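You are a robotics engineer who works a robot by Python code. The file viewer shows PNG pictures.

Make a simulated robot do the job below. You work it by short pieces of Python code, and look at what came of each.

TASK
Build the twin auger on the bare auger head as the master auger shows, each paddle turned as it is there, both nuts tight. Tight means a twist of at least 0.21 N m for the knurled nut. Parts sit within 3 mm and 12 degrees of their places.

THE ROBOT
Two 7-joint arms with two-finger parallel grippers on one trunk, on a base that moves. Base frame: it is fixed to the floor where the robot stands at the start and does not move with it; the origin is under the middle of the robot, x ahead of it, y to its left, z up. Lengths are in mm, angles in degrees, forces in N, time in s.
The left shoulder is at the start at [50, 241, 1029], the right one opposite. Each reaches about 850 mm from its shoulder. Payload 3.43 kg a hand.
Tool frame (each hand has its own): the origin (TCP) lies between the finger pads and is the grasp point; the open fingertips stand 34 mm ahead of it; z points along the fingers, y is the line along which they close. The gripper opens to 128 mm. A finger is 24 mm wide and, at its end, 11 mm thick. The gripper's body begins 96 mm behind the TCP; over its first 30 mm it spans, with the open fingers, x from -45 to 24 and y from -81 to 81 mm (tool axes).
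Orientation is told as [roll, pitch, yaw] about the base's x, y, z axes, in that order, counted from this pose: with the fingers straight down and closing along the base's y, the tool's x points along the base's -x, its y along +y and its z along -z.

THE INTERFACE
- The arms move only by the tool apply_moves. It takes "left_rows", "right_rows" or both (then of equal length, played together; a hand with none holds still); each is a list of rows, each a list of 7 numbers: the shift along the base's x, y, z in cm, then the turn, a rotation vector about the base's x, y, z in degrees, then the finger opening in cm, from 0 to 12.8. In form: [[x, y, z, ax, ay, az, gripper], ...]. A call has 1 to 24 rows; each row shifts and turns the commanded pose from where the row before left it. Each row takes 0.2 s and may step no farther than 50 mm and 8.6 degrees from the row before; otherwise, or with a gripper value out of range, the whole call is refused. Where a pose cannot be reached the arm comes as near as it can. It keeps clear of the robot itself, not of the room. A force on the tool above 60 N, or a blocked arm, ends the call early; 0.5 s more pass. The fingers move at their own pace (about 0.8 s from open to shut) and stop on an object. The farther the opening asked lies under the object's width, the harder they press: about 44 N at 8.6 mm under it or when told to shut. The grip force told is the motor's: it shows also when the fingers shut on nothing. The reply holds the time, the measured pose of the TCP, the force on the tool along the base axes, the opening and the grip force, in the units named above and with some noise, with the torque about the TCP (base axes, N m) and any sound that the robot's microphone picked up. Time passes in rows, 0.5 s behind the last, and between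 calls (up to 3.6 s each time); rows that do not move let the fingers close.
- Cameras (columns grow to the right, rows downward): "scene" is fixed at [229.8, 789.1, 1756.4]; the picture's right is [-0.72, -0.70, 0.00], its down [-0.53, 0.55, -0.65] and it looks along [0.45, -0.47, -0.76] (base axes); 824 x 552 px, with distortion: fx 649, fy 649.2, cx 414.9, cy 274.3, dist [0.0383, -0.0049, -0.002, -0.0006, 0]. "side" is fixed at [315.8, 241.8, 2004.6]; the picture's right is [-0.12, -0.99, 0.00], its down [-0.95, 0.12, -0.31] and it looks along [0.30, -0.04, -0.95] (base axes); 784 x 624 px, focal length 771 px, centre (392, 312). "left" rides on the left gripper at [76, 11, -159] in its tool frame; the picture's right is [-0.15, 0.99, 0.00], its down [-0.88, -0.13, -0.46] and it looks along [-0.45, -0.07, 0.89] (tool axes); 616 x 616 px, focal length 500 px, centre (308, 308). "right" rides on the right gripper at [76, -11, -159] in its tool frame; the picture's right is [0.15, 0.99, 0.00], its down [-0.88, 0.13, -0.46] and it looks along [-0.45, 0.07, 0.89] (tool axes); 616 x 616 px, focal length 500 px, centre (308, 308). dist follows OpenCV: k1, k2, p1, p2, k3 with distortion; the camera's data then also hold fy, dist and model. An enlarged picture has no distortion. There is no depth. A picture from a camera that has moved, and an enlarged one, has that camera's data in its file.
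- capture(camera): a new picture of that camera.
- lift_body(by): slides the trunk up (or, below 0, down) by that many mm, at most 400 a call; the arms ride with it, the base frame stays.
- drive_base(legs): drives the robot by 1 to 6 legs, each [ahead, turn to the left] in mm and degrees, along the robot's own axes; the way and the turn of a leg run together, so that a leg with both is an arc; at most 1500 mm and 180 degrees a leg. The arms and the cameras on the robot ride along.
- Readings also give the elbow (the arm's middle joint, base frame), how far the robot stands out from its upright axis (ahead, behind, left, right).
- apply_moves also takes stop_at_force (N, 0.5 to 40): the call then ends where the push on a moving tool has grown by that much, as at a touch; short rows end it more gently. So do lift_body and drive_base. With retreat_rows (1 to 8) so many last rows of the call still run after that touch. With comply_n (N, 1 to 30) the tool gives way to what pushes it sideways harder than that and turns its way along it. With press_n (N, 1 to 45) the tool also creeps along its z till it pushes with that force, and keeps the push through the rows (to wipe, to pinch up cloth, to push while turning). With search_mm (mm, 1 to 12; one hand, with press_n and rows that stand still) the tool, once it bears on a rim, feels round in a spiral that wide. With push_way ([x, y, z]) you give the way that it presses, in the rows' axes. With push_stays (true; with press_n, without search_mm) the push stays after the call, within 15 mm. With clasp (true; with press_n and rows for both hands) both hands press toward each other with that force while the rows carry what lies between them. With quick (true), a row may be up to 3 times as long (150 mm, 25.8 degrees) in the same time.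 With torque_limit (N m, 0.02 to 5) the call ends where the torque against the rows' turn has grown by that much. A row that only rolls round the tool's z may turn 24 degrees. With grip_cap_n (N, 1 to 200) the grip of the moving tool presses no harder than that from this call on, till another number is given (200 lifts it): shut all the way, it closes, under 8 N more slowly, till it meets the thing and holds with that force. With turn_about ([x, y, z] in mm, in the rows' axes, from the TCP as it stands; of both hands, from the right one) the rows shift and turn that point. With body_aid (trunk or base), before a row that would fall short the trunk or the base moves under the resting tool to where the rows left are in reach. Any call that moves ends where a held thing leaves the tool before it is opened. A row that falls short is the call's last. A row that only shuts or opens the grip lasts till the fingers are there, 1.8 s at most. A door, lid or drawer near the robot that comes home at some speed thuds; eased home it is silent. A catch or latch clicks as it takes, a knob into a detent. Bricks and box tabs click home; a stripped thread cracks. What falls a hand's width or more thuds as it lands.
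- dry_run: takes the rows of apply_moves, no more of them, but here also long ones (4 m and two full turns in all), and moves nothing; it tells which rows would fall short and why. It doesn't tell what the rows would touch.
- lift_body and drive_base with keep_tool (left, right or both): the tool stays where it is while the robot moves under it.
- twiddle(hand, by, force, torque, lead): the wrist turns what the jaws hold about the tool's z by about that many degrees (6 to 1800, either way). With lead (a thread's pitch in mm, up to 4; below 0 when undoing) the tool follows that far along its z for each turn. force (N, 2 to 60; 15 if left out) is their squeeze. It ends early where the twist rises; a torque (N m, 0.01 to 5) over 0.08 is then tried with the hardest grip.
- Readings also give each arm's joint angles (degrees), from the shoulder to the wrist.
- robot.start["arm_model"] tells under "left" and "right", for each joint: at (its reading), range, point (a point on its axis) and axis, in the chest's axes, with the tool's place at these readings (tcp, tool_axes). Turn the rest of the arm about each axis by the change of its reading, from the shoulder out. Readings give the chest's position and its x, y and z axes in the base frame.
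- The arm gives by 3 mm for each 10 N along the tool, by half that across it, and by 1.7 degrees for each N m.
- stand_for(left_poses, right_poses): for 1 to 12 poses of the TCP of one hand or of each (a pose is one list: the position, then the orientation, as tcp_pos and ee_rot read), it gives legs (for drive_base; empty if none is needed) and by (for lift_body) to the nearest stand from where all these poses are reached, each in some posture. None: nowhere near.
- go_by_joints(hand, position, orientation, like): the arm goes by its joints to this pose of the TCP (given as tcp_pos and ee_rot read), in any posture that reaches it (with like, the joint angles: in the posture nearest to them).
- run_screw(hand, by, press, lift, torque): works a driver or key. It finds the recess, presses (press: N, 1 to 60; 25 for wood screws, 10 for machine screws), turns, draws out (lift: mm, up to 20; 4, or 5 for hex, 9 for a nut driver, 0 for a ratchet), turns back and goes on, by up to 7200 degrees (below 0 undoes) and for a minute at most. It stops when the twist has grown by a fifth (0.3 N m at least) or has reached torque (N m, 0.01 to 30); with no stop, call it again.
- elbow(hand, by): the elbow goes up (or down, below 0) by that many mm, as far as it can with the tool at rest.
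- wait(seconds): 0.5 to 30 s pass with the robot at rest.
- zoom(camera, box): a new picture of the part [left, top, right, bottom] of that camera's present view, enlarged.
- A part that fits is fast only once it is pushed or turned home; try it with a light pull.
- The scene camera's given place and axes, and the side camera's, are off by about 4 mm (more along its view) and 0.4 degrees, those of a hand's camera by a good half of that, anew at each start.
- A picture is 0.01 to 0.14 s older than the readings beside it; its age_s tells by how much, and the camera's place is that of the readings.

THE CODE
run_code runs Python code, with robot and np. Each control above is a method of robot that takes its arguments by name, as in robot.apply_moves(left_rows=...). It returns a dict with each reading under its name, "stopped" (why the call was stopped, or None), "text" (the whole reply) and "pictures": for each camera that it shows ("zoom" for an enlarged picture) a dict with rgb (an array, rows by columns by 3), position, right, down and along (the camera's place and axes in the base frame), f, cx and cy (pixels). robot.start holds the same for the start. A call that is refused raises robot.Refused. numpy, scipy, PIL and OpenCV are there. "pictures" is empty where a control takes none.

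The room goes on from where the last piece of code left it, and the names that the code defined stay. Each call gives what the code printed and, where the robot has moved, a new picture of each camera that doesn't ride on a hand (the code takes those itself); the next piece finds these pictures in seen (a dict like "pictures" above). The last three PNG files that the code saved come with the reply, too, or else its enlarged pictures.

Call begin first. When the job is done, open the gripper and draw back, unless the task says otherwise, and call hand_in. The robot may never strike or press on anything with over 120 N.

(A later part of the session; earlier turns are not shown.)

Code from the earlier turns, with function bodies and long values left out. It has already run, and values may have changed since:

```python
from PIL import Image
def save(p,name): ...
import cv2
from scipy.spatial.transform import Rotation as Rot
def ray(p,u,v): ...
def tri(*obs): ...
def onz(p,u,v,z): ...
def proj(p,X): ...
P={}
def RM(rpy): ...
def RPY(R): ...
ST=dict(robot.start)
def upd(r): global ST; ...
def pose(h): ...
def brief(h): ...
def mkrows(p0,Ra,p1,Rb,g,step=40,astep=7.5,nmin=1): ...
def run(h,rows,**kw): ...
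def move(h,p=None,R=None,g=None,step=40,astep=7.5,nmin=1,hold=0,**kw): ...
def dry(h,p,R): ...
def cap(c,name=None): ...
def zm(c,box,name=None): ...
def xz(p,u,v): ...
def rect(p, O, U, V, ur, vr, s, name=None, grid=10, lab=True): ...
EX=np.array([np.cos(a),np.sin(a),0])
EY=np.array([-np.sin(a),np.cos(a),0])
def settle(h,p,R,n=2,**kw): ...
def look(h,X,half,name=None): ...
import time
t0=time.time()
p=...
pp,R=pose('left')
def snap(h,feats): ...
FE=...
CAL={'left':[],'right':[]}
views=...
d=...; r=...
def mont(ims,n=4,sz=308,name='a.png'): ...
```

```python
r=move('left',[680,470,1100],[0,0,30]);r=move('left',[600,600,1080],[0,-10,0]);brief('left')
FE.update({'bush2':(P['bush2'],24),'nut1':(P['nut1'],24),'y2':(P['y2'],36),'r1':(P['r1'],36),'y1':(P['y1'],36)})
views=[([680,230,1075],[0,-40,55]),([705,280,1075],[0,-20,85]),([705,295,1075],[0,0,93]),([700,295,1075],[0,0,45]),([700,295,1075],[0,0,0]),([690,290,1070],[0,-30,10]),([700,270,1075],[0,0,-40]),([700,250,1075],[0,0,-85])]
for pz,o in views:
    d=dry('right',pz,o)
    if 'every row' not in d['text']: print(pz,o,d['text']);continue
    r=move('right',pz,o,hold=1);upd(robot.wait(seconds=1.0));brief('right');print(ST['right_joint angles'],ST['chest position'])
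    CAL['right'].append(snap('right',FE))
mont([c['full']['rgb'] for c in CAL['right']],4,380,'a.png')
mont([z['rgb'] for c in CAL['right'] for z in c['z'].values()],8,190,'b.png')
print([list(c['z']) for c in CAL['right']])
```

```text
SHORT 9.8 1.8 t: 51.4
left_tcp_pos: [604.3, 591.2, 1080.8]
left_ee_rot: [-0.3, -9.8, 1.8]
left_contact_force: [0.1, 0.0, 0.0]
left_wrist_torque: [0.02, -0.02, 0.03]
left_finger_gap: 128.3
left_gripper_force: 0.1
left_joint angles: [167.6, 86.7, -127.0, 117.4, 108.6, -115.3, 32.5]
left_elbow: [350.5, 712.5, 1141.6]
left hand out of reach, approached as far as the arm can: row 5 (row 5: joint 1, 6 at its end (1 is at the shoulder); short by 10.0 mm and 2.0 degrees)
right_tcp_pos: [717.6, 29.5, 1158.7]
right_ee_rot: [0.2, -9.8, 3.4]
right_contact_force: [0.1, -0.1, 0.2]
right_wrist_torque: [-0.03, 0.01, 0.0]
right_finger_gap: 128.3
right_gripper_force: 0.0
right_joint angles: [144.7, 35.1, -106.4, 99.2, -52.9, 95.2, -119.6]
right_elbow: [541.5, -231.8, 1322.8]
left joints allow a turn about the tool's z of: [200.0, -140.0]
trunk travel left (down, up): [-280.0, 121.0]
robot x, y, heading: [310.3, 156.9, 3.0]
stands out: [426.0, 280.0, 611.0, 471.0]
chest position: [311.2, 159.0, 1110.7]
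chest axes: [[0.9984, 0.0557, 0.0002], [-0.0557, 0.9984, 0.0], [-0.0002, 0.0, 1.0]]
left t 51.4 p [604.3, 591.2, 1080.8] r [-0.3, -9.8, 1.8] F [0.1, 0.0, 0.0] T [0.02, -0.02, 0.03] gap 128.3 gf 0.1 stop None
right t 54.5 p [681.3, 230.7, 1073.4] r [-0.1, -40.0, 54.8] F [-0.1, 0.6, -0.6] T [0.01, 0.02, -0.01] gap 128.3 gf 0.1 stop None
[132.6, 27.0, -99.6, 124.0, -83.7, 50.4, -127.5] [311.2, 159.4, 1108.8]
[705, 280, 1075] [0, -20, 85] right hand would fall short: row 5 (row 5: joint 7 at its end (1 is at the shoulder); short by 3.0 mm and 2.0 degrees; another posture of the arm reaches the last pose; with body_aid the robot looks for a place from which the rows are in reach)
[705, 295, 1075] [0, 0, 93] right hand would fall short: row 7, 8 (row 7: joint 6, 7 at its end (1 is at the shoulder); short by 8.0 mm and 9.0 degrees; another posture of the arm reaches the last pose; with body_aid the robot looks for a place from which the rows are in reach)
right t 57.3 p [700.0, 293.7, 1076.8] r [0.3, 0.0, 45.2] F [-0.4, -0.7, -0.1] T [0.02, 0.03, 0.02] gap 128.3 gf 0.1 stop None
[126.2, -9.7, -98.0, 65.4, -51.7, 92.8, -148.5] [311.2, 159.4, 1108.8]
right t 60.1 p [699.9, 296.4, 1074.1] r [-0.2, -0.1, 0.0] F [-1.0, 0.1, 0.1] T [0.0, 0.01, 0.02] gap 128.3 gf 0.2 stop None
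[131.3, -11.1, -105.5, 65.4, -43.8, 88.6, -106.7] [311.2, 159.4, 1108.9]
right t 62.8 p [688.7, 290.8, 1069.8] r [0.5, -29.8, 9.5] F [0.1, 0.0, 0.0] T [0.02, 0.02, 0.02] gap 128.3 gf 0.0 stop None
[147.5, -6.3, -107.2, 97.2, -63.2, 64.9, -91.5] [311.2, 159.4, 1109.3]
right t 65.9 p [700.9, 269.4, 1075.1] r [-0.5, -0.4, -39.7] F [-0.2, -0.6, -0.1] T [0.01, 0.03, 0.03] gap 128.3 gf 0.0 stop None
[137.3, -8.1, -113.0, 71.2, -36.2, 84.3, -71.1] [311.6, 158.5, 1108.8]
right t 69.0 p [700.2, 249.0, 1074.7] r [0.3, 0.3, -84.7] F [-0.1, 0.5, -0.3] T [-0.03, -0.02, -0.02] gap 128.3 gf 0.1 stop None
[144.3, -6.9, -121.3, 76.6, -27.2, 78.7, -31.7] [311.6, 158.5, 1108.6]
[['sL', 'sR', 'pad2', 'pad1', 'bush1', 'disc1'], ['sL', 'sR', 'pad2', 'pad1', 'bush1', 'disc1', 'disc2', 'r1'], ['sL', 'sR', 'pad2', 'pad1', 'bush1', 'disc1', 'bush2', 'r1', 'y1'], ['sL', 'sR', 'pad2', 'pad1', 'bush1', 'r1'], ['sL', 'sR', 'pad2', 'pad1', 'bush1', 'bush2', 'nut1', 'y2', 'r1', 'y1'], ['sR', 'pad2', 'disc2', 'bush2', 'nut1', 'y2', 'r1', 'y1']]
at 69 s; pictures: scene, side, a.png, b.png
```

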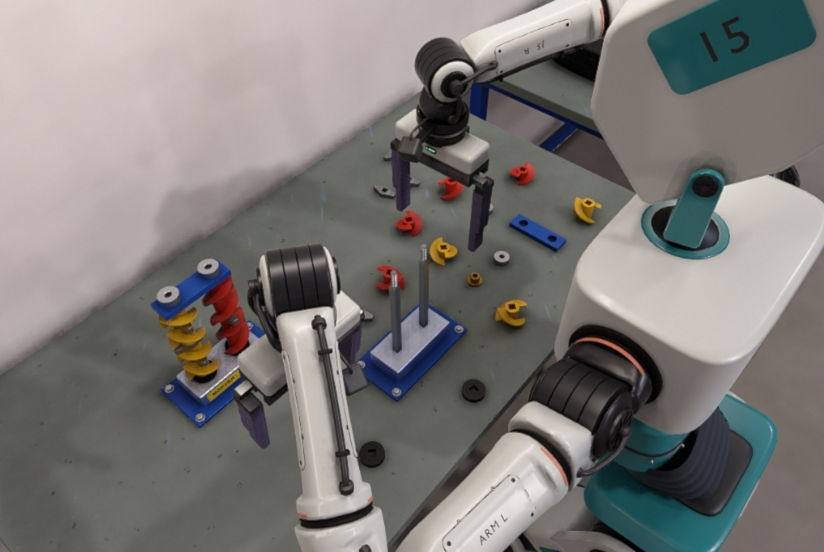

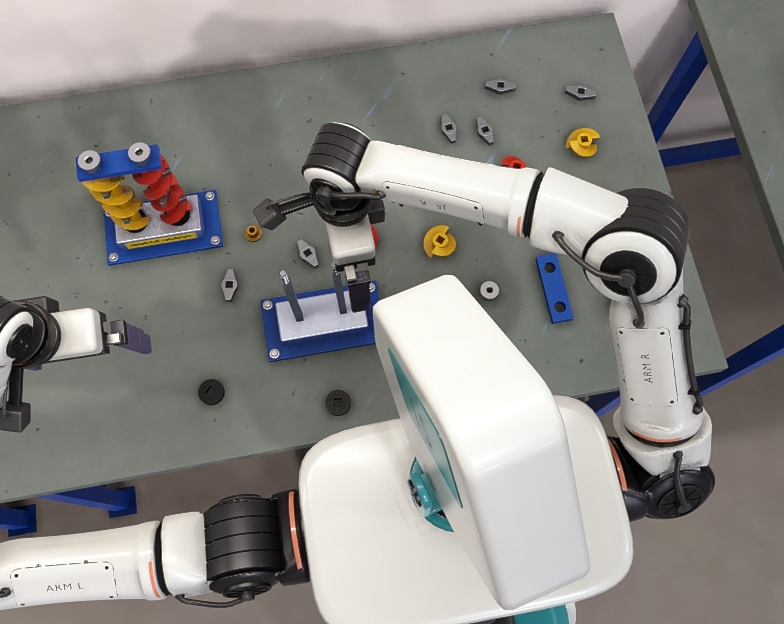

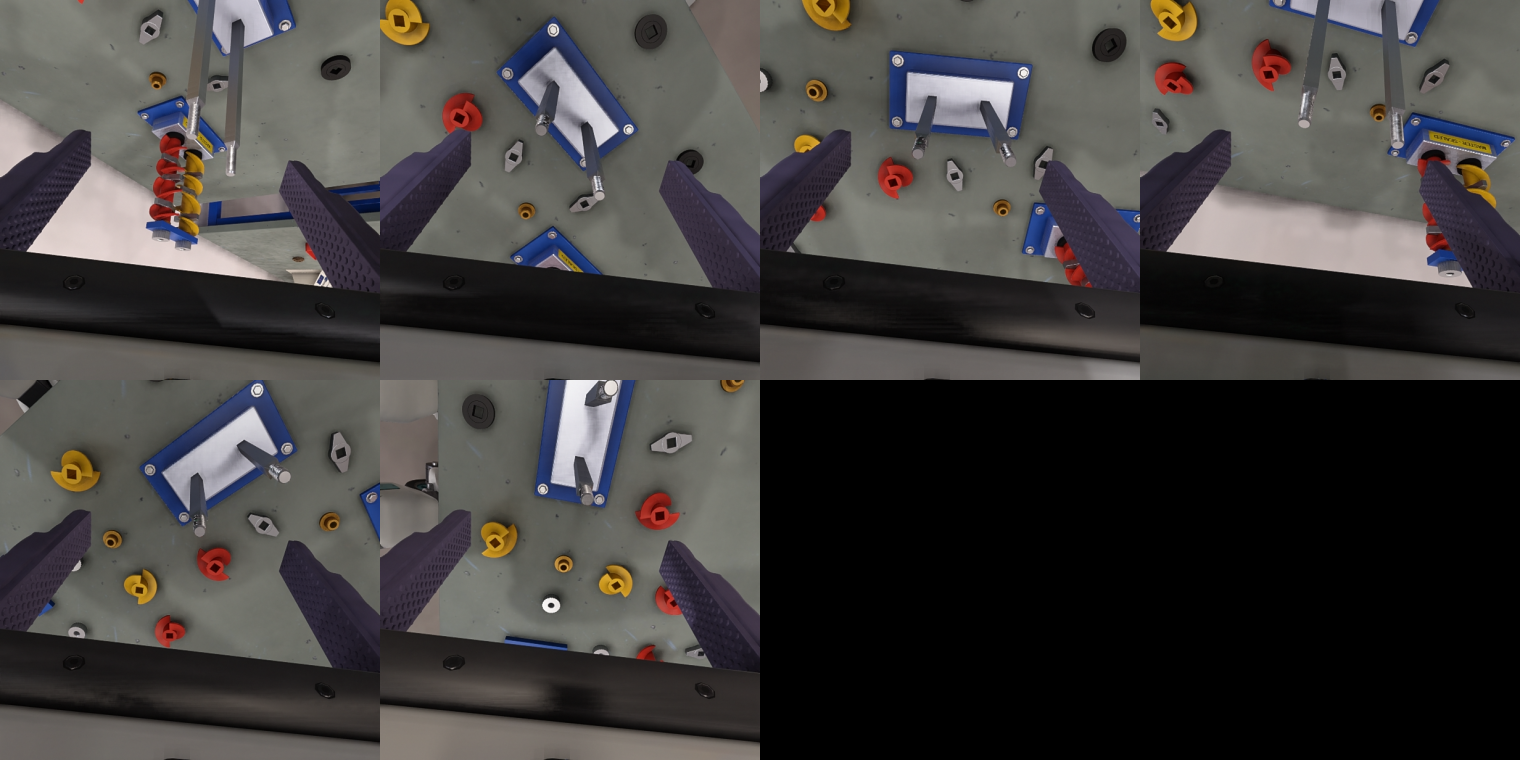

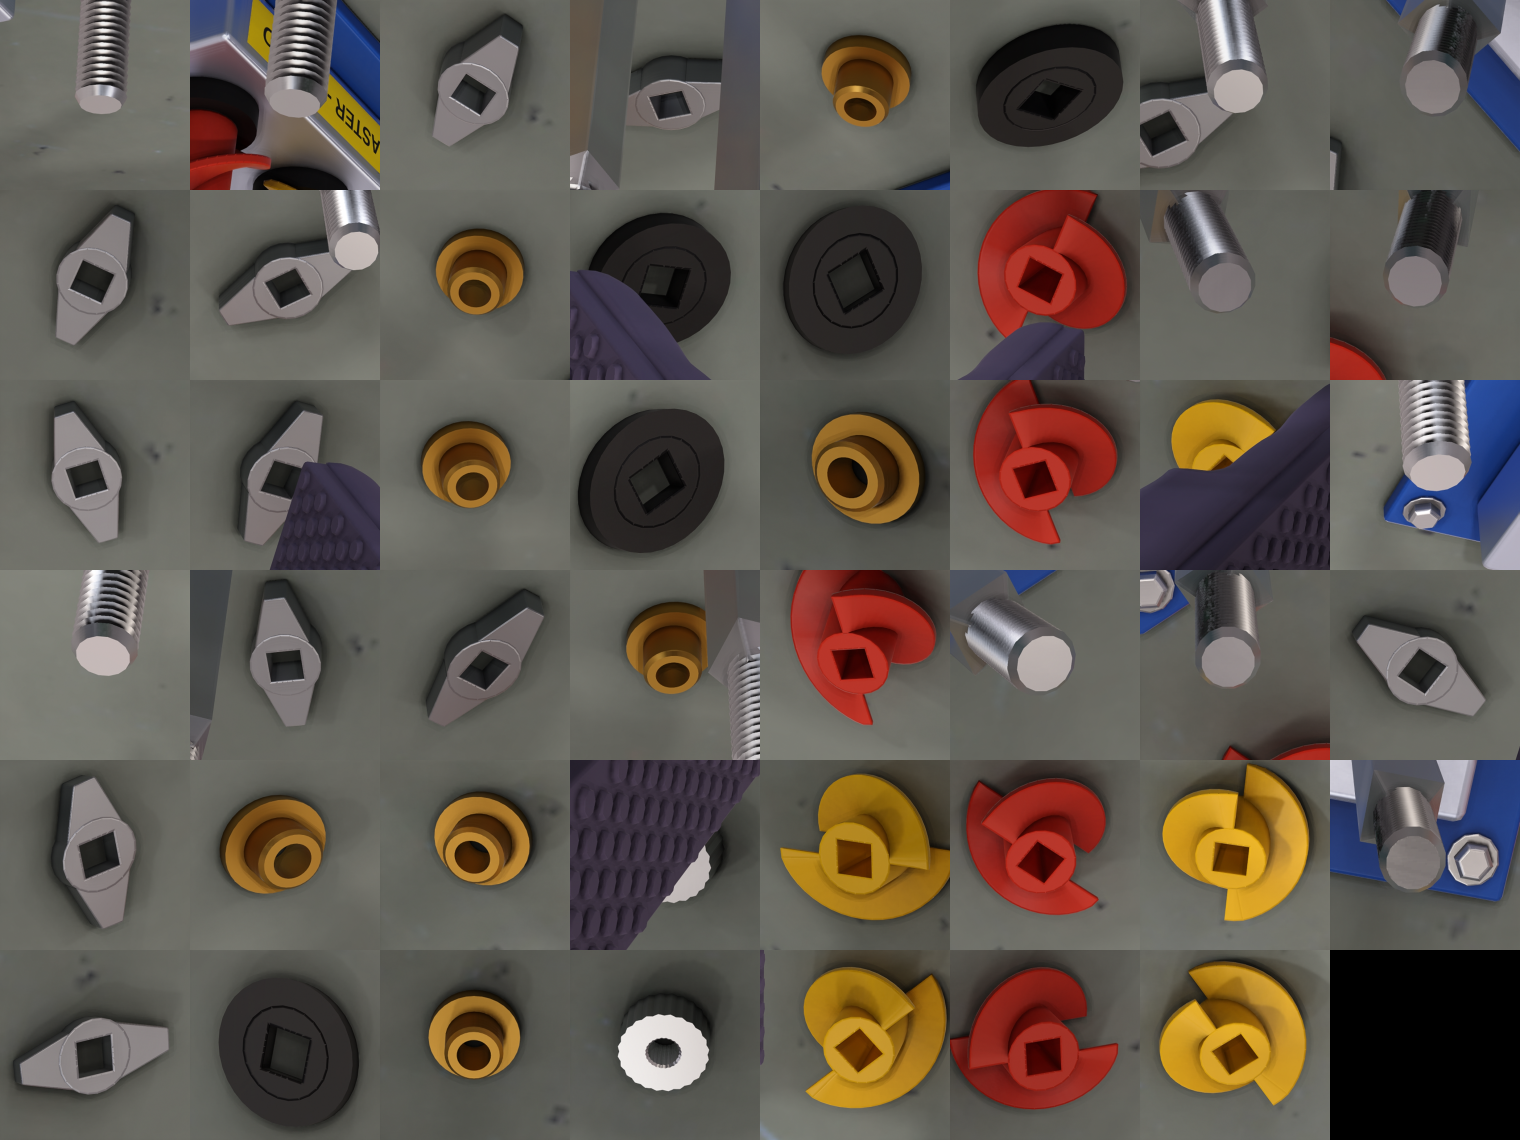

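```python
from scipy.optimize import least_squares, minimize
from scipy.ndimage import map_coordinates, gaussian_filter
def m_circle(r,z=0,n=48,pol=0,a0=0,a1=360,w=1):
    t=np.radians(np.linspace(a0,a1,n,endpoint=False)+(a1-a0)/n/2);N=np.c_[np.cos(t),np.sin(t),0*t]
    return np.c_[N*r+[0,0,z],N,np.full(n,pol),np.full(n,w)]
def m_line(a,b,z=0,n=8,pol=0,w=1):
    a=np.array(a,float);b=np.array(b,float);t=np.linspace(.1,.9,n)[:,None];d=(b-a)/np.linalg.norm(b-a)
    return np.c_[a+(b-a)*t,np.full(n,z),np.tile([d[1],-d[0],0],(n,1)),np.full(n,pol),np.full(n,w)]
def m_sq(s,z=0,n=10,pol=1,w=1):
    h=s/2;c=[(h,-h),(h,h),(-h,h),(-h,-h)]
    return np.vstack([m_line(c[i],c[(i+1)%4],z,n,pol,w) for i in range(4)])
def Rz(t):
    t=np.radians(t);return np.array([[np.cos(t),-np.sin(t),0],[np.sin(t),np.cos(t),0],[0,0,1]])
def lum(p):
    a=np.log(np.asarray(p['rgb']).astype('float32').sum(2)/3+12);return a
def samp(im,uv): return map_coordinates(im,[uv[...,1]-.5,uv[...,0]-.5],order=1,mode='nearest')
def escore(p,im,M,Xs,th,d,Rb=np.eye(3),capv=.25):
    R=Rb@Rz(th);pts=M[:,:3]@R.T;N=M[:,3:6]@R.T
    A=Xs[:,None,:]+pts[None]
    g=samp(im,proj(p,A+N*d))-samp(im,proj(p,A-N*d))
    g=np.where(M[:,6]==0,np.abs(g),g*M[:,6])
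    return (np.tanh(g/capv)*M[:,7]).sum(1)/M[:,7].sum()
def efit(p,M,X0,th0=0,rng=6,trng=0,Rb=np.eye(3),tstep=4):
    X0=np.array(X0,float);L=lum(p);pxmm=p['f']/((X0-p['position'])@p['along'])
    im=gaussian_filter(L,0.3*pxmm);g=np.arange(-rng,rng+.01,.5);G=np.array([[a,b,0] for a in g for b in g])@Rb.T
    best=(-9,)
    for th in (np.arange(th0-trng,th0+trng+.01,tstep) if trng else [th0]):
        s=escore(p,im,M,X0+G,th,.5,Rb);i=s.argmax()
        if s[i]>best[0]:best=(s[i],X0+G[i],th)
    _,X,th=best
    for sg,d in((.18,.3),(.08,.15)):
        im=gaussian_filter(L,max(sg*pxmm,.7));d=max(d,1/pxmm)
        f=lambda q:-escore(p,im,M,(X+Rb@[q[0],q[1],0])[None],th+(q[2]*8 if trng else 0),d,Rb,.5)[0]
        o=minimize(f,[0,0,0],method='Nelder-Mead',options=dict(initial_simplex=np.vstack([np.zeros(3),np.eye(3)*.2]),xatol=.005,fatol=1e-5))
        X=X+Rb@[o.x[0],o.x[1],0];th=th+(o.x[2]*8 if trng else 0)
    return X,th,best[0]
def draw(p,M,X,th=0,Rb=np.eye(3),im=None,col=(0,255,0)):
    im=np.ascontiguousarray(p['rgb']).astype('uint8').copy() if im is None else im
    for u,v in proj(p,M[:,:3]@(Rb@Rz(th)).T+X): cv2.circle(im,(int(round(u-.5)),int(round(v-.5))),2,col,-1)
    return im
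# size estimates
c=CAL['left'][4]
I1=rect(c['z']['pad2'],P['pad2'],-EY,EX,(-35,35),(-35,35),10,grid=5)
I2=rect(c['z']['sL'],[706,345,1008],-EY,EX,(-14,14),(-14,14),25,grid=2)
Image.fromarray(np.hstack([np.array(I1),np.array(I2)])).save('a.png')
```

```text
at 69 s; pictures: a.png
```

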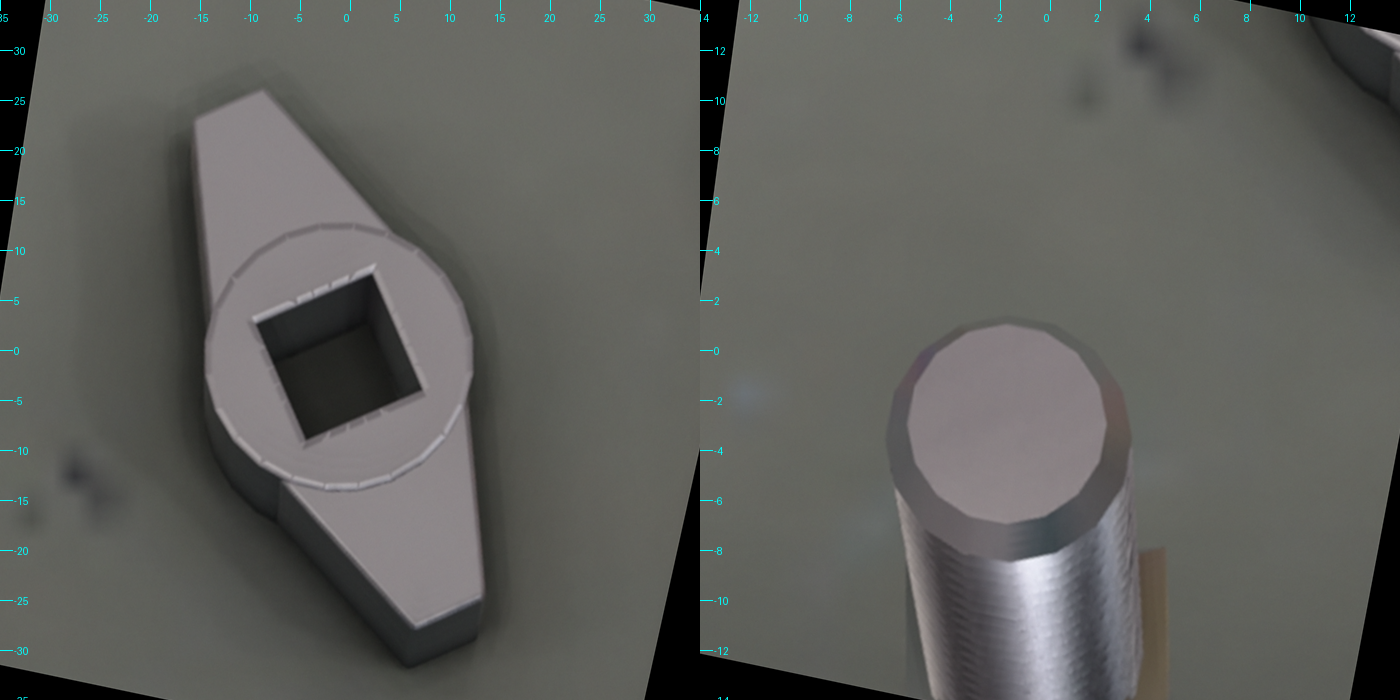

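```python
def m_pad(z=0):
    L=[m_sq(12.8,z,10,1,2)]
    for a,b in [((10,-8.8),(27.7,-3.8)),((27.7,3.8),(10,8.8)),((27.7,-3.8),(27.7,3.8))]:
        L+= [m_line(a,b,z,6,-1),m_line(-np.array(a),-np.array(b),z,6,-1)]
    return np.vstack(L)
MOD={'s':m_circle(3.95,pol=-1),'pad':m_pad(),'bush':np.vstack([m_circle(5.3,pol=1)]),'hole':m_sq(12.8)}
Z0={'sL':1006,'sR':1006,'pad':772,'bush':777,'r1':802,'y2':802,'y1':786}
OBS=[];ims=[]
for h in CAL:
    for i,c in enumerate(CAL[h]):
        for k,p in c['z'].items():
            X0=FE[k][0].copy()
            if k[0]=='s': M=MOD['s'];X0[2]=1006;tr=0
            elif k[:3]=='pad': M=MOD['pad'];X0[2]=772;tr=90
            elif k[:4]=='bush': M=MOD['bush'];X0[2]=777;tr=0
            elif k in Z0: M=MOD['hole'];X0[2]=Z0[k];tr=45
            else: continue
            X,th,s=efit(p,M,X0,0,7,tr)
            OBS.append((h,i,k,p,X,th,s));ims.append(draw(p,M,X,th))
for k in FE:
    for o in OBS:
        if o[2]==k: print(o[0][0],o[1],k,o[4],round(o[5],1),round(o[6],2))
mont(ims,10,150,'a.png')
```

```text
l 0 sL [ 706.89  345.45 1006.  ] 0 0.69
l 1 sL [ 706.25  345.91 1006.  ] 0 0.99
l 2 sL [ 705.78  346.29 1006.  ] 0 0.95
l 3 sL [ 705.58  347.75 1006.  ] 0 0.73
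l 4 sL [ 703.65  346.7  1006.  ] 0 0.79
l 5 sL [ 707.41  347.71 1006.  ] 0 0.87
l 6 sL [ 704.71  348.26 1006.  ] 0 0.84
l 7 sL [ 703.2   346.36 1006.  ] 0 0.97
r 0 sL [ 706.31  347.77 1006.  ] 0 0.53
r 1 sL [ 705.61  345.64 1006.  ] 0 0.92
r 2 sL [ 707.    344.01 1006.  ] 0 0.68
r 3 sL [ 706.97  347.41 1006.  ] 0 0.85
r 4 sL [ 706.02  345.26 1006.  ] 0 0.96
l 0 sR [ 711.63  272.7  1006.  ] 0 0.67
l 1 sR [ 710.77  272.84 1006.  ] 0 0.69
l 2 sR [ 710.25  273.71 1006.  ] 0 0.98
l 3 sR [ 710.12  274.86 1006.  ] 0 0.95
l 4 sR [ 707.95  274.48 1006.  ] 0 0.65
l 5 sR [ 711.83  275.02 1006.  ] 0 0.82
l 6 sR [ 709.    275.67 1006.  ] 0 0.81
l 7 sR [ 707.59  273.94 1006.  ] 0 0.93
r 0 sR [ 712.26  277.81 1006.  ] 0 0.58
r 1 sR [ 709.78  272.81 1006.  ] 0 0.82
r 2 sR [ 711.17  271.28 1006.  ] 0 0.79
r 3 sR [ 710.76  273.74 1006.  ] 0 0.88
r 4 sR [ 710.28  271.94 1006.  ] 0 0.89
r 5 sR [ 718.05  273.66 1006.  ] 0 0.97
l 2 pad2 [831.69 325.11 772.  ] 27.0 0.97
l 3 pad2 [831.64 326.98 772.  ] 27.2 0.95
l 4 pad2 [829.28 326.28 772.  ] 26.7 0.95
l 5 pad2 [831.22 327.29 772.  ] 27.4 0.91
l 6 pad2 [828.95 327.99 772.  ] 26.8 0.94
l 7 pad2 [827.38 325.65 772.  ] 26.9 0.96
r 0 pad2 [830.34 324.48 772.  ] 26.5 0.9
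r 1 pad2 [830.52 322.85 772.  ] 26.7 0.94
r 2 pad2 [832.08 321.59 772.  ] 26.9 0.95
r 3 pad2 [829.7  324.85 772.  ] 25.8 0.91
r 4 pad2 [831.06 323.09 772.  ] 27.4 0.95
r 5 pad2 [830.97 321.87 772.  ] 26.7 0.94
l 3 pad1 [789.26 464.51 772.  ] -7.3 0.92
l 4 pad1 [787.46 463.48 772.  ] -8.2 0.47
l 6 pad1 [787.19 465.45 772.  ] -7.9 0.89
l 7 pad1 [785.63 462.89 772.  ] -7.8 0.91
r 0 pad1 [788.67 462.94 772.  ] -7.9 0.72
r 1 pad1 [788.98 460.47 772.  ] -8.2 0.83
r 2 pad1 [790.5  459.09 772.  ] -8.3 0.85
r 3 pad1 [788.48 463.04 772.  ] -8.6 0.84
r 4 pad1 [789.2  461.12 772.  ] -8.1 0.9
l 3 bush1 [882.85 419.   777.  ] 0 0.99
l 4 bush1 [880.67 418.   777.  ] 0 0.99
l 5 bush1 [882.82 419.26 777.  ] 0 1.0
l 6 bush1 [880.39 420.07 777.  ] 0 0.99
l 7 bush1 [878.02 417.21 777.  ] 0 0.31
r 0 bush1 [882.34 417.5  777.  ] 0 0.99
r 1 bush1 [882.09 414.85 777.  ] 0 0.99
r 2 bush1 [883.72 413.43 777.  ] 0 0.99
r 3 bush1 [882.19 417.13 777.  ] 0 1.0
r 4 bush1 [882.75 415.24 777.  ] 0 0.99
r 2 bush2 [729.61 100.94 777.  ] 0 1.0
r 4 bush2 [728.42 101.44 777.  ] 0 1.0
r 5 bush2 [728.27 100.55 777.  ] 0 1.0
r 4 y2 [616.33 129.76 802.  ] -39.6 0.99
r 5 y2 [616.47 129.06 802.  ] -39.7 0.99
r 1 r1 [841.66 227.47 802.  ] 23.7 0.99
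r 2 r1 [843.21 226.26 802.  ] 23.8 0.99
r 3 r1 [840.5  229.15 802.  ] 23.6 0.99
r 4 r1 [842.39 227.38 802.  ] 23.7 0.99
r 5 r1 [842.19 226.35 802.  ] 23.7 0.99
r 2 y1 [821.8   92.94 786.  ] 49.2 0.29
r 4 y1 [820.96  93.62 786.  ] -40.4 0.99
r 5 y1 [820.78  92.71 786.  ] -40.8 0.99
at 69 s; pictures: a.png
```

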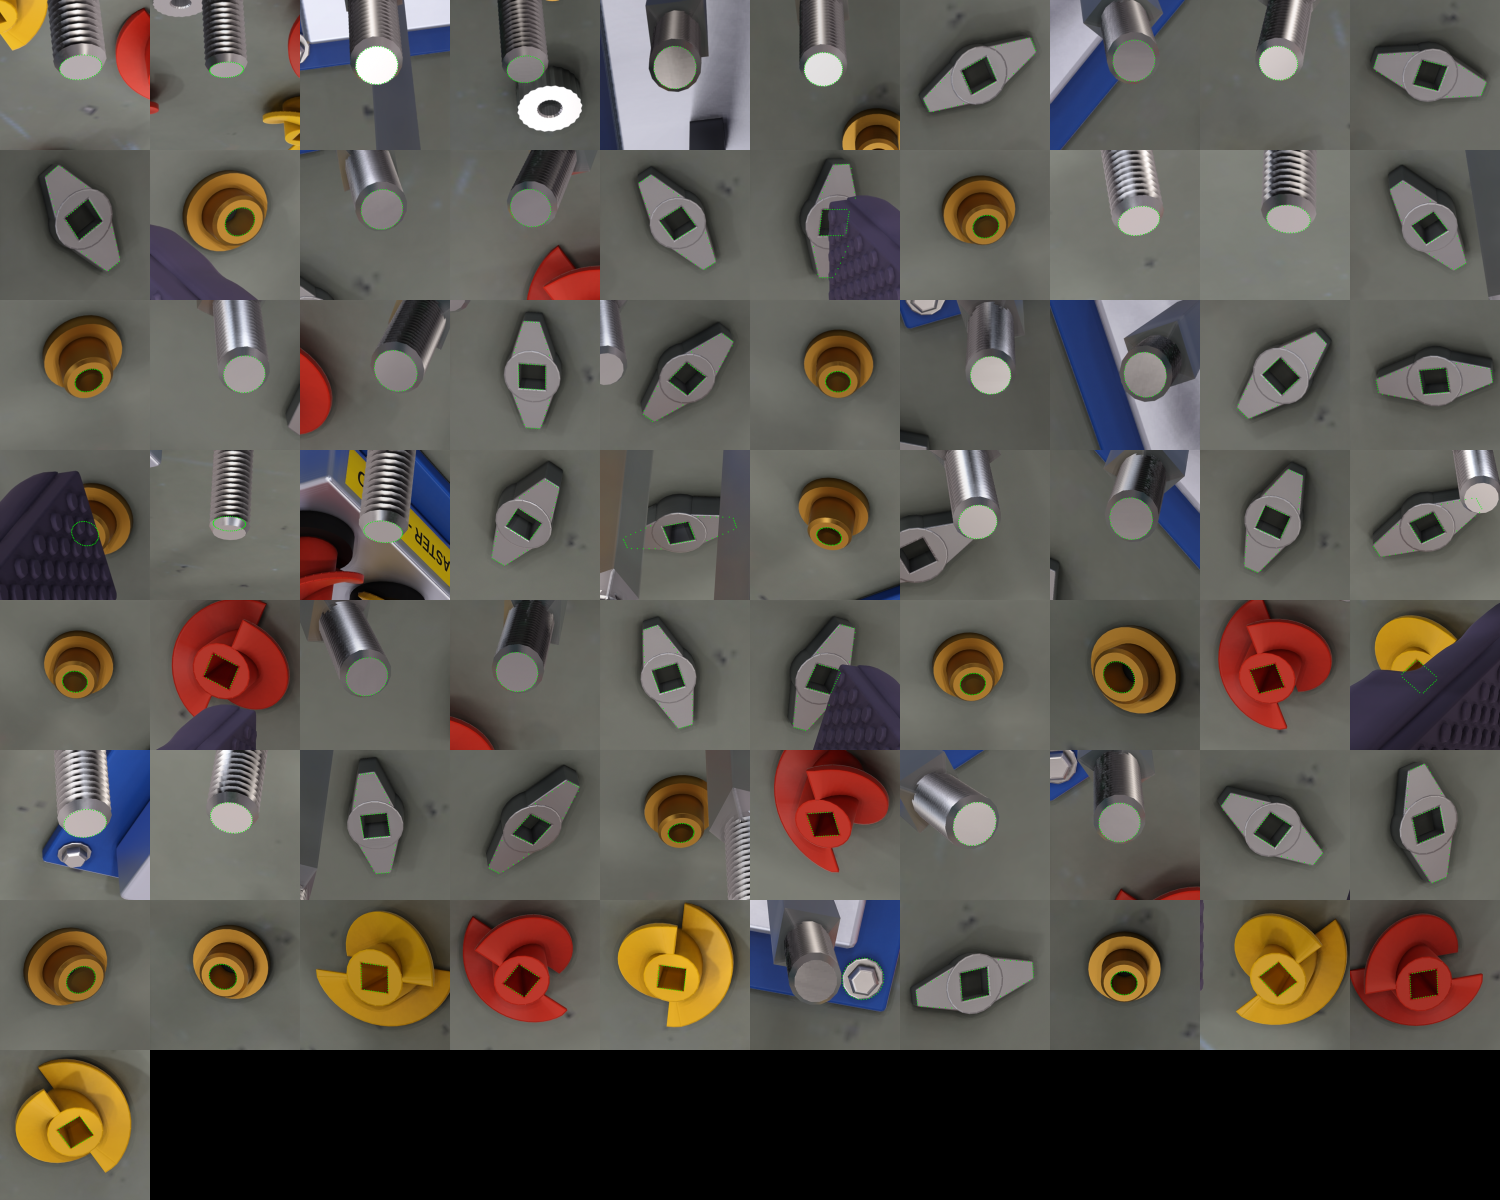

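```python
bad={('right',0,'sL'),('right',0,'sR'),('right',5,'sR')}
GO=[o for o in OBS if o[6]>0.6 and (o[0],o[1],o[2]) not in bad]
def corr(p,q):
    C=np.c_[p['right'],p['down'],p['along']];U,_,Vt=np.linalg.svd(C);C=U@Vt
    C2=C@Rot.from_rotvec(np.radians(q[3:6])).as_matrix()
    o=dict(p);o['position']=np.array(p['position'])+C@q[:3];o['right'],o['down'],o['along']=C2.T
    return o
def BA(GO,hs,pr=True):
    ks=sorted({o[2] for o in GO if o[0] in hs});x0=np.r_[np.zeros(6*len(hs)),np.concatenate([np.mean([o[4] for o in GO if o[2]==k],0) for k in ks])]
    G=[o for o in GO if o[0] in hs];uv=[proj(o[3],o[4]) for o in G];n=6*len(hs)
    def res(x):
        R=[]
        for o,u in zip(G,uv):
            j=hs.index(o[0]);p=corr(o[3],x[6*j:6*j+6]);X=x[n+3*ks.index(o[2]):][:3]
            R.append((proj(p,X)-u)*((X-p['position'])@p['along'])/p['f'])
        return np.array(R)
    f=lambda x:np.r_[res(x).ravel()/.3,x[:n]/np.tile([2.5,2.5,2.5,.25,.25,.25],len(hs))]
    s=least_squares(f,x0,loss='soft_l1');R=res(s.x)
    if pr:
        print(hs,'mount',s.x[:n],'rms',R.std())
        for i,k in enumerate(ks):print(' ',k,s.x[n+3*i:][:3])
        for h in hs:
            for i in range(len(CAL[h])):
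                m=[j for j,o in enumerate(G) if o[0]==h and o[1]==i]
                if m:print('  view',h,i,R[m].mean(0),R[m].std(0))
    return s.x,ks
BA(GO,['left']);BA(GO,['right']);xb,ks=BA(GO,['left','right'])
```

```text
['left'] mount [ -0.46   3.11 -10.39   0.13  -0.18  -0.09] rms 0.3748304765740556
  bush1 [888.7  421.25 767.43]
  pad1 [791.73 468.96 761.81]
  pad2 [835.04 325.27 762.43]
  sL [ 704.67  347.15 1008.01]
  sR [ 709.34  271.98 1008.05]
  view left 0 [0.1  0.02] [0.06 0.07]
  view left 1 [-0.09  0.44] [0.01 0.19]
  view left 2 [ 0.18 -0.19] [0.02 0.05]
  view left 3 [-0.36 -0.09] [0.21 0.12]
  view left 4 [0.96 0.52] [0.21 0.21]
  view left 5 [-0.05  0.02] [0.16 0.14]
  view left 6 [-0.14 -0.4 ] [0.12 0.09]
  view left 7 [0.02 0.17] [0.07 0.13]
['right'] mount [-0.23 -1.59  7.54  0.05  0.1  -0.32] rms 0.6227376071774201
  bush1 [874.93 411.18 785.45]
  bush2 [727.02 109.98 791.47]
  pad1 [785.07 455.25 779.54]
  pad2 [825.54 321.62 780.43]
  r1 [837.09 229.59 808.6 ]
  sL [ 704.33  342.65 1008.25]
  sR [ 708.67  272.66 1008.33]
  y1 [816.64 100.79 794.69]
  y2 [618.98 132.36 805.34]
  view right 0 [ 0.73 -0.23] [0.1  0.07]
  view right 1 [-0.02  0.28] [0.07 0.25]
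  view right 2 [ 0.87 -0.46] [0.49 0.18]
  view right 3 [-1.38  0.11] [0.17 0.13]
  view right 4 [-0.14  0.46] [0.16 0.31]
  view right 5 [ 0.05 -0.5 ] [0.08 0.24]
['left', 'right'] mount [-0.67  2.05 -6.05  0.09 -0.15 -0.11 -0.11  0.49 -3.81  0.02  0.22 -0.54] rms 0.6335681793196161
  bush1 [883.87 419.18 774.01]
  bush2 [729.98 101.46 779.01]
  pad1 [789.83 466.32 766.04]
  pad2 [832.52 325.26 767.6 ]
  r1 [845.79 227.67 796.21]
  sL [ 704.7   346.69 1007.62]
  sR [ 709.35  272.81 1007.84]
  y1 [823.41  93.79 785.71]
  y2 [616.42 126.28 797.54]
  view left 0 [ 0.08 -0.06] [0.03 0.12]
  view left 1 [-0.02  0.26] [0.03 0.14]
  view left 2 [ 0.27 -0.04] [0.08 0.07]
  view left 3 [-0.42  0.05] [0.22 0.11]
  view left 4 [1.03 0.65] [0.18 0.32]
  view left 5 [ 0.03 -0.2 ] [0.25 0.28]
  view left 6 [-0.2  -0.58] [0.13 0.11]
  view left 7 [-0.02  0.09] [0.11 0.06]
  view right 0 [ 0.23 -0.64] [0.12 0.11]
  view right 1 [-0.04  0.65] [0.21 0.41]
  view right 2 [ 1.72 -0.76] [0.62 0.3 ]
  view right 3 [-0.54  0.63] [0.23 0.32]
  view right 4 [-0.22  0.17] [0.27 0.34]
  view right 5 [ 0.05 -0.35] [0.06 0.26]
at 69 s; pictures: none, as the robot has not moved
```

```python
def BA2(GO):
    hs=['left','right'];ks=sorted({o[2] for o in GO});vs=sorted({(o[0],o[1]) for o in GO})
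    n=12;m=n+3*len(ks)
    x0=np.r_[np.zeros(12),np.concatenate([np.mean([o[4] for o in GO if o[2]==k],0) for k in ks]),np.zeros(6*len(vs))]
    uv=[proj(o[3],o[4]) for o in GO]
    def res(x):
        R=[]
        for o,u in zip(GO,uv):
            j=hs.index(o[0]);p=corr(o[3],x[6*j:6*j+6]+x[m+6*vs.index((o[0],o[1])):][:6]);X=x[n+3*ks.index(o[2]):][:3]
            R.append((proj(p,X)-u)*((X-p['position'])@p['along'])/p['f'])
        return np.array(R)
    f=lambda x:np.r_[res(x).ravel()/.08,x[:n]/np.tile([1.5,1.5,1.5,.15,.15,.15],2),x[m:]/np.tile([.7,.7,.7,.08,.08,.08],len(vs))]
    s=least_squares(f,x0);R=res(s.x);sd=np.sqrt(np.diag(np.linalg.inv(s.jac.T@s.jac)))
    print('mount',s.x[:n],'sd',sd[:n],'rms',R.std())
    for i,k in enumerate(ks):print(' ',k,s.x[n+3*i:][:3],sd[n+3*i:][:3])
    for i,v in enumerate(vs):print(v,s.x[m+6*i:][:6])
    return s.x,ks
xb,ks=BA2(GO)
```

```text
mount [-0.62  1.62 -1.38  0.19 -0.18 -0.06  0.42 -0.31 -0.33  0.11  0.1  -0.18] sd [0.32 0.48 0.97 0.05 0.05 0.07 0.39 0.5  0.97 0.05 0.06 0.07] rms 0.013952922112016396
  bush1 [882.44 417.39 774.6 ] [0.99 0.71 1.75]
  bush2 [728.61 102.01 774.17] [0.58 1.17 2.23]
  pad1 [788.85 463.53 768.55] [0.6  0.87 1.75]
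  pad2 [831.3  324.84 768.49] [0.74 0.4  1.69]
  r1 [842.97 228.63 798.6 ] [0.81 0.51 1.58]
  sL [ 704.73  346.02 1007.45] [0.27 0.33 0.69]
  sR [ 709.15  273.42 1007.42] [0.28 0.31 0.71]
  y1 [821.97  93.92 782.03] [1.01 1.31 2.35]
  y2 [615.96 129.52 798.09] [0.56 1.21 2.56]
('left', 0) [ 0.   -0.01 -0.39 -0.01 -0.03  0.  ]
('left', 1) [-0.06  0.13  0.89  0.02 -0.   -0.01]
('left', 2) [ 0.26  0.15  0.01 -0.01  0.02  0.02]
('left', 3) [-0.37  0.37  1.19  0.02  0.01  0.05]
('left', 4) [ 0.72  1.25 -0.26  0.04  0.02 -0.04]
('left', 5) [-0.4  -0.82 -0.83 -0.02 -0.01  0.02]
('left', 6) [-0.14 -0.8  -0.43 -0.   -0.07 -0.05]
('left', 7) [-0.15  0.07 -0.48  0.03  0.   -0.01]
('right', 0) [-0.14 -0.33  0.16  0.03 -0.04  0.01]
('right', 1) [ 0.03  1.   -0.21 -0.08  0.02  0.01]
('right', 2) [ 1.24 -0.06 -1.23  0.04  0.09  0.03]
('right', 3) [-0.76  0.42  0.77  0.01  0.01 -0.11]
('right', 4) [ 0.05 -0.46  0.73 -0.02 -0.02  0.04]
('right', 5) [-0.33 -0.65 -0.29  0.06 -0.03 -0.03]
at 69 s; pictures: none, as the robot has not moved
```

```python
MQ={'left':xb[:6].copy(),'right':xb[6:12].copy()}
SH={'L':np.array([704.73,346.02,1007.4]),'R':np.array([709.15,273.42,1007.4])};PSI=3.5
EX=Rz(PSI)[:,0];EY=Rz(PSI)[:,1]
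TC={}
for h in CAL:
    ts=[];Rs=[]
    for c in CAL[h]:
        pp,R=c['pose'];p=c['full'];ts.append(R.T@(p['position']-pp));Rs.append(R.T@np.c_[p['right'],p['down'],p['along']])
    TC[h]=(np.mean(ts,0),Rot.from_matrix(np.array(Rs)).mean().as_matrix());print(h,TC[h][0],np.std(ts,0))
def fixp(h,p):
    C=np.c_[p['right'],p['down'],p['along']];R=Rot.from_matrix(C@TC[h][1].T).as_matrix();t=np.array(p['position'])-R@TC[h][0]
    o=corr(p,MQ[h]);o['tp']=t;o['tR']=R;return o
def see(h,X,half,name=None):
    return fixp(h,look(h,X,half,name))
ZT=757.5
c=CAL['left'][7]
ims=[]
for k in ['disc1','disc2']:
    p=fixp('left',c['z'][k]);X=P[k].copy();X[2]=ZT+10
    q=dict(p);q['rgb']=np.clip(p['rgb']*2.2,0,255)
    ims.append(np.array(rect(q,X,[0,-1,0],[1,0,0],(-28,28),(-28,28),12,grid=5)))
Image.fromarray(np.hstack(ims)).save('a.png')
print(dry('left',[607,502,900],[0,-32,-45]).keys())
```

```text
left [  76.1    12.66 -160.14] [1.52 1.   0.93]
right [  76.51  -11.18 -158.32] [0.47 0.9  1.03]
dict_keys(['stopped', 'text', 'every row is in reach', 'pictures'])
at 69 s; pictures: scene, side, a.png
```

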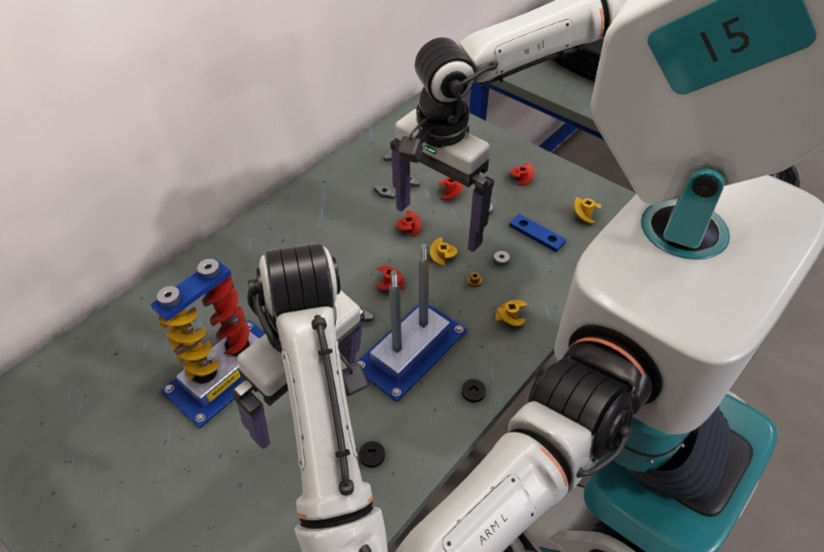

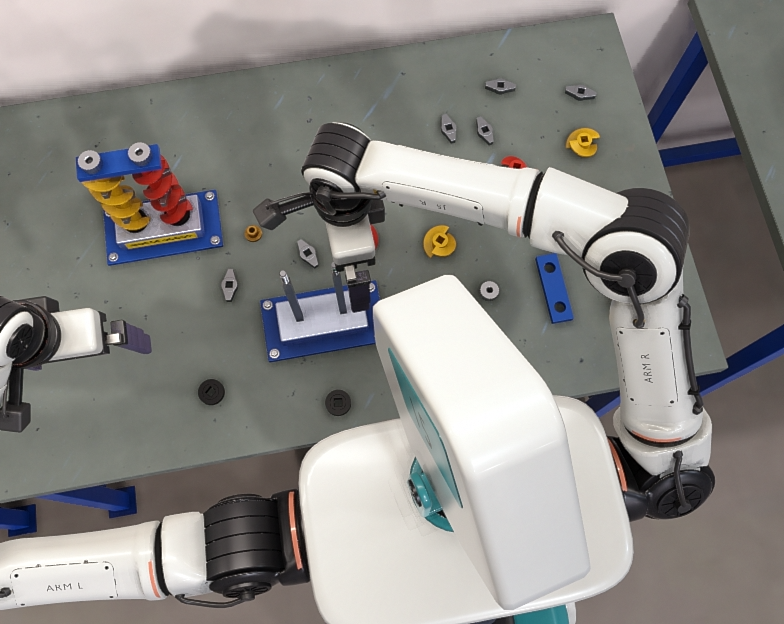

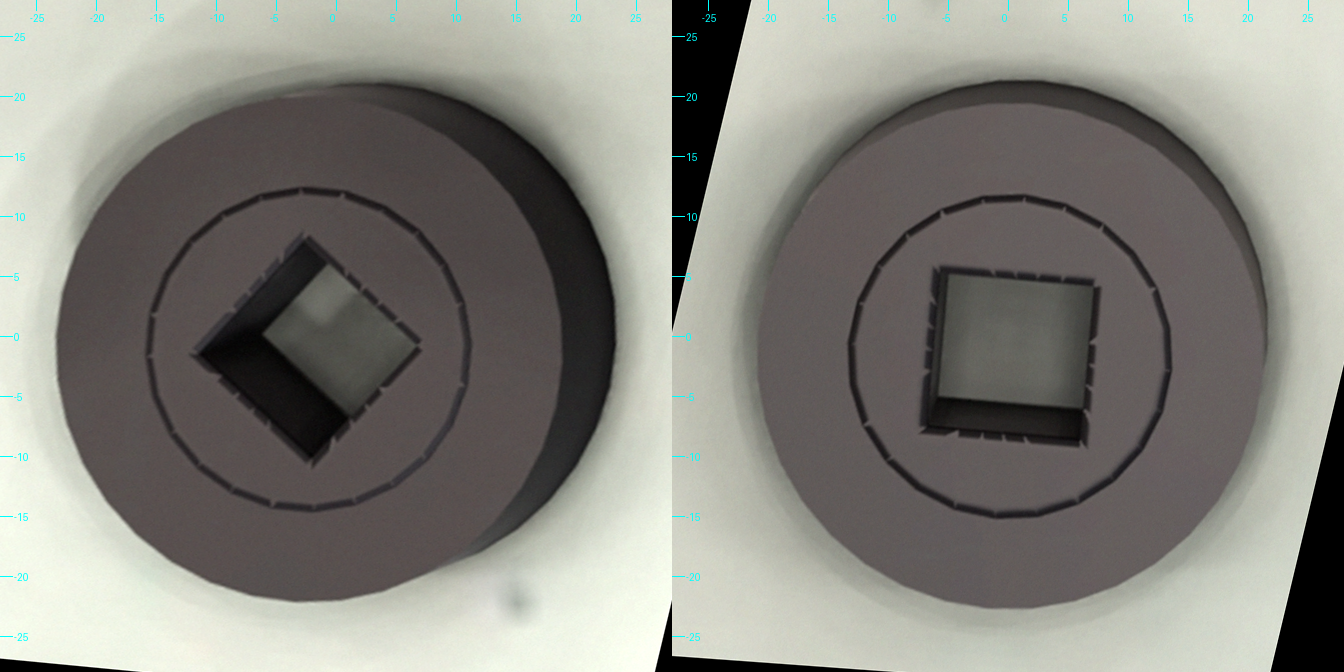

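```python
for h in CAL:
    for i,c in enumerate(CAL[h]):
        pp,R=c['pose'];p=c['full'];C=np.c_[p['right'],p['down'],p['along']]
        print(h,i,'t',R.T@(p['position']-pp)-TC[h][0],'cam',C.T@(p['position']-pp-R@TC[h][0]),'rot',Rot.from_matrix(TC[h][1].T@R.T@C).as_rotvec(degrees=True), [list(np.array(z['position'])-p['position']) for z in list(c['z'].values())[-1:]])
def fromtool(h,p,ps):
    pp,R=ps;o=dict(p);o['position']=pp+R@TC[h][0];o['right'],o['down'],o['along']=(R@TC[h][1]).T;return o
GO2=[]
for o in GO:
    p2=fromtool(o[0],o[3],CAL[o[0]][o[1]]['pose']);u=proj(o[3],o[4]);GO2.append((o[0],o[1],o[2],p2,onz(p2,*u,o[4][2]),o[5],o[6]))
xb2,ks=BA(GO2,['left','right'])
```

```text
left 0 t [ 0.06  0.69 -0.11] cam [ 0.67 -0.1  -0.17] rot [ 0.15 -0.08 -0.05] [[np.float64(0.0), np.float64(0.0), np.float64(0.0)]]
left 1 t [ 1.13 -0.06 -0.9 ] cam [-0.23 -0.58 -1.31] rot [ 0.03 -0.13  0.07] [[np.float64(0.0), np.float64(0.0), np.float64(0.0)]]
left 2 t [2.63 1.02 0.57] cam [ 0.63 -2.71 -0.75] rot [-0.03 -0.   -0.01] [[np.float64(0.0), np.float64(0.0), np.float64(0.0)]]
left 3 t [ 1.    1.33 -1.81] cam [ 1.17 -0.23 -2.15] rot [-0.06 -0.02  0.02] [[np.float64(0.0), np.float64(0.0), np.float64(0.0)]]
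left 4 t [ 0.36 -1.62  0.6 ] cam [-1.65 -0.38  0.48] rot [-0.02  0.14 -0.01] [[np.float64(0.0), np.float64(0.0), np.float64(0.0)]]
left 5 t [-1.51  0.24  1.44] cam [0.46 0.64 1.94] rot [-0.02 -0.02  0.02] [[np.float64(0.0), np.float64(0.0), np.float64(0.0)]]
left 6 t [-2.14 -0.19 -0.13] cam [0.13 1.97 0.86] rot [-0.01  0.01 -0.11] [[np.float64(0.0), np.float64(0.0), np.float64(0.0)]]
left 7 t [-1.54 -1.42  0.34] cam [-1.18  1.38  1.09] rot [-0.04  0.1   0.06] [[np.float64(0.0), np.float64(0.0), np.float64(0.0)]]
right 0 t [-0.27 -0.02 -0.79] cam [-0.06  0.6  -0.58] rot [-0.    0.04 -0.  ] [[np.float64(0.0), np.float64(0.0), np.float64(0.0)]]
right 1 t [-0.03  1.31  1.36] cam [ 1.29 -0.42  1.32] rot [ 0.05 -0.1  -0.1 ] [[np.float64(0.0), np.float64(0.0), np.float64(0.0)]]
right 2 t [-0.48 -1.57  1.53] cam [-1.62 -0.48  1.47] rot [-0.08  0.01  0.01] [[np.float64(0.0), np.float64(0.0), np.float64(0.0)]]
right 3 t [ 0.89  0.1  -0.54] cam [ 0.23 -0.52 -0.87] rot [ 0.04 -0.04  0.05] [[np.float64(0.0), np.float64(0.0), np.float64(0.0)]]
right 4 t [-0.39 -0.51 -0.92] cam [-0.56  0.7  -0.68] rot [ 0.03  0.11 -0.02] [[np.float64(0.0), np.float64(0.0), np.float64(0.0)]]
right 5 t [ 0.3   0.68 -0.64] cam [ 0.72  0.12 -0.66] rot [-0.03 -0.02  0.06] [[np.float64(0.0), np.float64(0.0), np.float64(0.0)]]
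['left', 'right'] mount [-2.13  2.68 -1.04  0.22  0.05 -0.26 -1.11  0.19  0.9   0.16  0.38 -0.5 ] rms 0.5113173788687286
  bush1 [880.53 417.12 776.64]
  bush2 [729.11 104.17 779.74]
  pad1 [787.4  462.6  770.18]
  pad2 [829.69 324.53 771.45]
  r1 [841.35 229.56 802.76]
  sL [ 704.02  344.91 1009.06]
  sR [ 708.67  272.96 1009.3 ]
  y1 [822.08  95.44 784.14]
  y2 [617.19 128.38 797.93]
  view left 0 [-0.07 -0.05] [0.06 0.02]
  view left 1 [-0.58  0.  ] [0.15 0.05]
  view left 2 [ 0.89 -1.98] [0.25 0.08]
  view left 3 [0.26 0.07] [0.18 0.07]
  view left 4 [-0.39 -0.24] [0.24 0.21]
  view left 5 [0.07 0.17] [0.14 0.05]
  view left 6 [-0.5   0.08] [0.31 0.15]
  view left 7 [0.19 0.11] [0.1  0.04]
  view right 0 [0.77 0.03] [0.12 0.06]
  view right 1 [0.76 0.36] [0.52 0.18]
  view right 2 [-0.08 -0.39] [0.12 0.23]
  view right 3 [-0.45 -0.27] [0.11 0.21]
  view right 4 [-0.1   0.47] [0.13 0.17]
  view right 5 [ 0.1  -0.36] [0.14 0.11]
at 69 s; pictures: none, as the robot has not moved
```

```python
def seeT(h,X,half):
    # picture placed by the fixed mount, in the tool frame
    p=look(h,X,half);o=dict(p);o['position']=TC[h][0].copy();o['right'],o['down'],o['along']=TC[h][1].T
    return corr(o,MQ[h]),p
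def toW(pt,pp,R):
    o=dict(pt);o['position']=pp+R@pt['position']
    for k in('right','down','along'):o[k]=R@pt[k]
    return o
r=move('right',[705,262,1065],[0,0,-40],hold=2)
cum=np.zeros(3);log=[]
for d in [(0,0,0),(1,0,0),(1,0,0),(1,0,0),(-1,0,0),(-1,0,0),(0,1,0),(0,1,0),(0,-1,0),(0,-1,0),(0,0,-5),(0,0,-5),(0,0,5),(0,0,20),(0,0,-20)]:
    cum+=d;r=run('right',[[d[0]/10,d[1]/10,d[2]/10,0,0,0,12.8],[0,0,0,0,0,0,12.8],[0,0,0,0,0,0,12.8]])
    pp,R=pose('right');pt,p=seeT('right',SH['R'],12)
    X,_,s=efit(toW(pt,pp,R),MOD['s'],SH['R'],0,3.5);X2,_,s=efit(corr(p,MQ['right']),MOD['s'],SH['R'],0,3.5)
    print(cum,'read-cmd',pp-cum,ST['right_ee_rot'],'tip by tcp',X[:2],'tip by cam',X2[:2],round(s,2))
```

```text
[0. 0. 0.] read-cmd [ 704.9  263.  1067. ] [0.0, 0.0, -40.3] tip by tcp [709.59 273.29] tip by cam [709.05 272.78] 0.9
[1. 0. 0.] read-cmd [ 705.   263.  1065.7] [0.0, 0.1, -40.3] tip by tcp [708.71 273.67] tip by cam [708.82 273.82] 0.89
[2. 0. 0.] read-cmd [ 703.8  263.1 1065.6] [0.0, 0.0, -40.3] tip by tcp [708.65 273.64] tip by cam [708.77 273.82] 0.89
[3. 0. 0.] read-cmd [ 703.8  262.2 1066.7] [0.0, 0.0, -40.3] tip by tcp [708.52 272.6 ] tip by cam [707.68 273.04] 0.89
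[2. 0. 0.] read-cmd [ 704.7  262.2 1066.7] [0.0, 0.0, -40.3] tip by tcp [708.52 272.57] tip by cam [707.72 273.12] 0.88
[1. 0. 0.] read-cmd [ 704.5  263.7 1066. ] [0.0, 0.0, -40.3] tip by tcp [708.6 274.1] tip by cam [708.63 271.97] 0.9
[1. 1. 0.] read-cmd [ 704.   262.  1067.7] [0.0, 0.1, -40.3] tip by tcp [709.18 272.52] tip by cam [709.91 272.77] 0.88
[1. 2. 0.] read-cmd [ 704.7  261.2 1066.7] [0.0, 0.0, -40.3] tip by tcp [708.83 272.1 ] tip by cam [708.55 273.32] 0.89
[1. 1. 0.] read-cmd [ 704.6  262.2 1066.6] [0.0, 0.0, -40.3] tip by tcp [708.81 272.1 ] tip by cam [708.54 273.41] 0.89
[1. 0. 0.] read-cmd [ 705.7  262.8 1066.6] [0.0, 0.0, -40.3] tip by tcp [710.   273.11] tip by cam [710.14 274.65] 0.88
[ 1.  0. -5.] read-cmd [ 705.4  263.3 1066.5] [0.0, 0.0, -40.3] tip by tcp [709.66 273.72] tip by cam [709.28 272.25] 0.87
[  1.   0. -10.] read-cmd [ 706.2  264.1 1066.6] [0.0, 0.0, -40.3] tip by tcp [710.48 274.5 ] tip by cam [708.75 273.19] 0.86
[ 1.  0. -5.] read-cmd [ 703.1  262.7 1066.4] [0.0, 0.1, -40.3] tip by tcp [707.24 273.27] tip by cam [708.62 274.46] 0.89
[ 1.  0. 15.] read-cmd [ 704.7  263.7 1066.3] [0.0, 0.0, -40.3] tip by tcp [709.45 273.35] tip by cam [708.11 272.77] 0.91
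[ 1.  0. -5.] read-cmd [ 703.7  262.  1066.3] [0.0, 0.0, -40.3] tip by tcp [708.43 273.04] tip by cam [709.56 272.  ] 0.89
at 81 s; pictures: scene, side, 263_zoom.png, 266_zoom.png, 269_zoom.png
```

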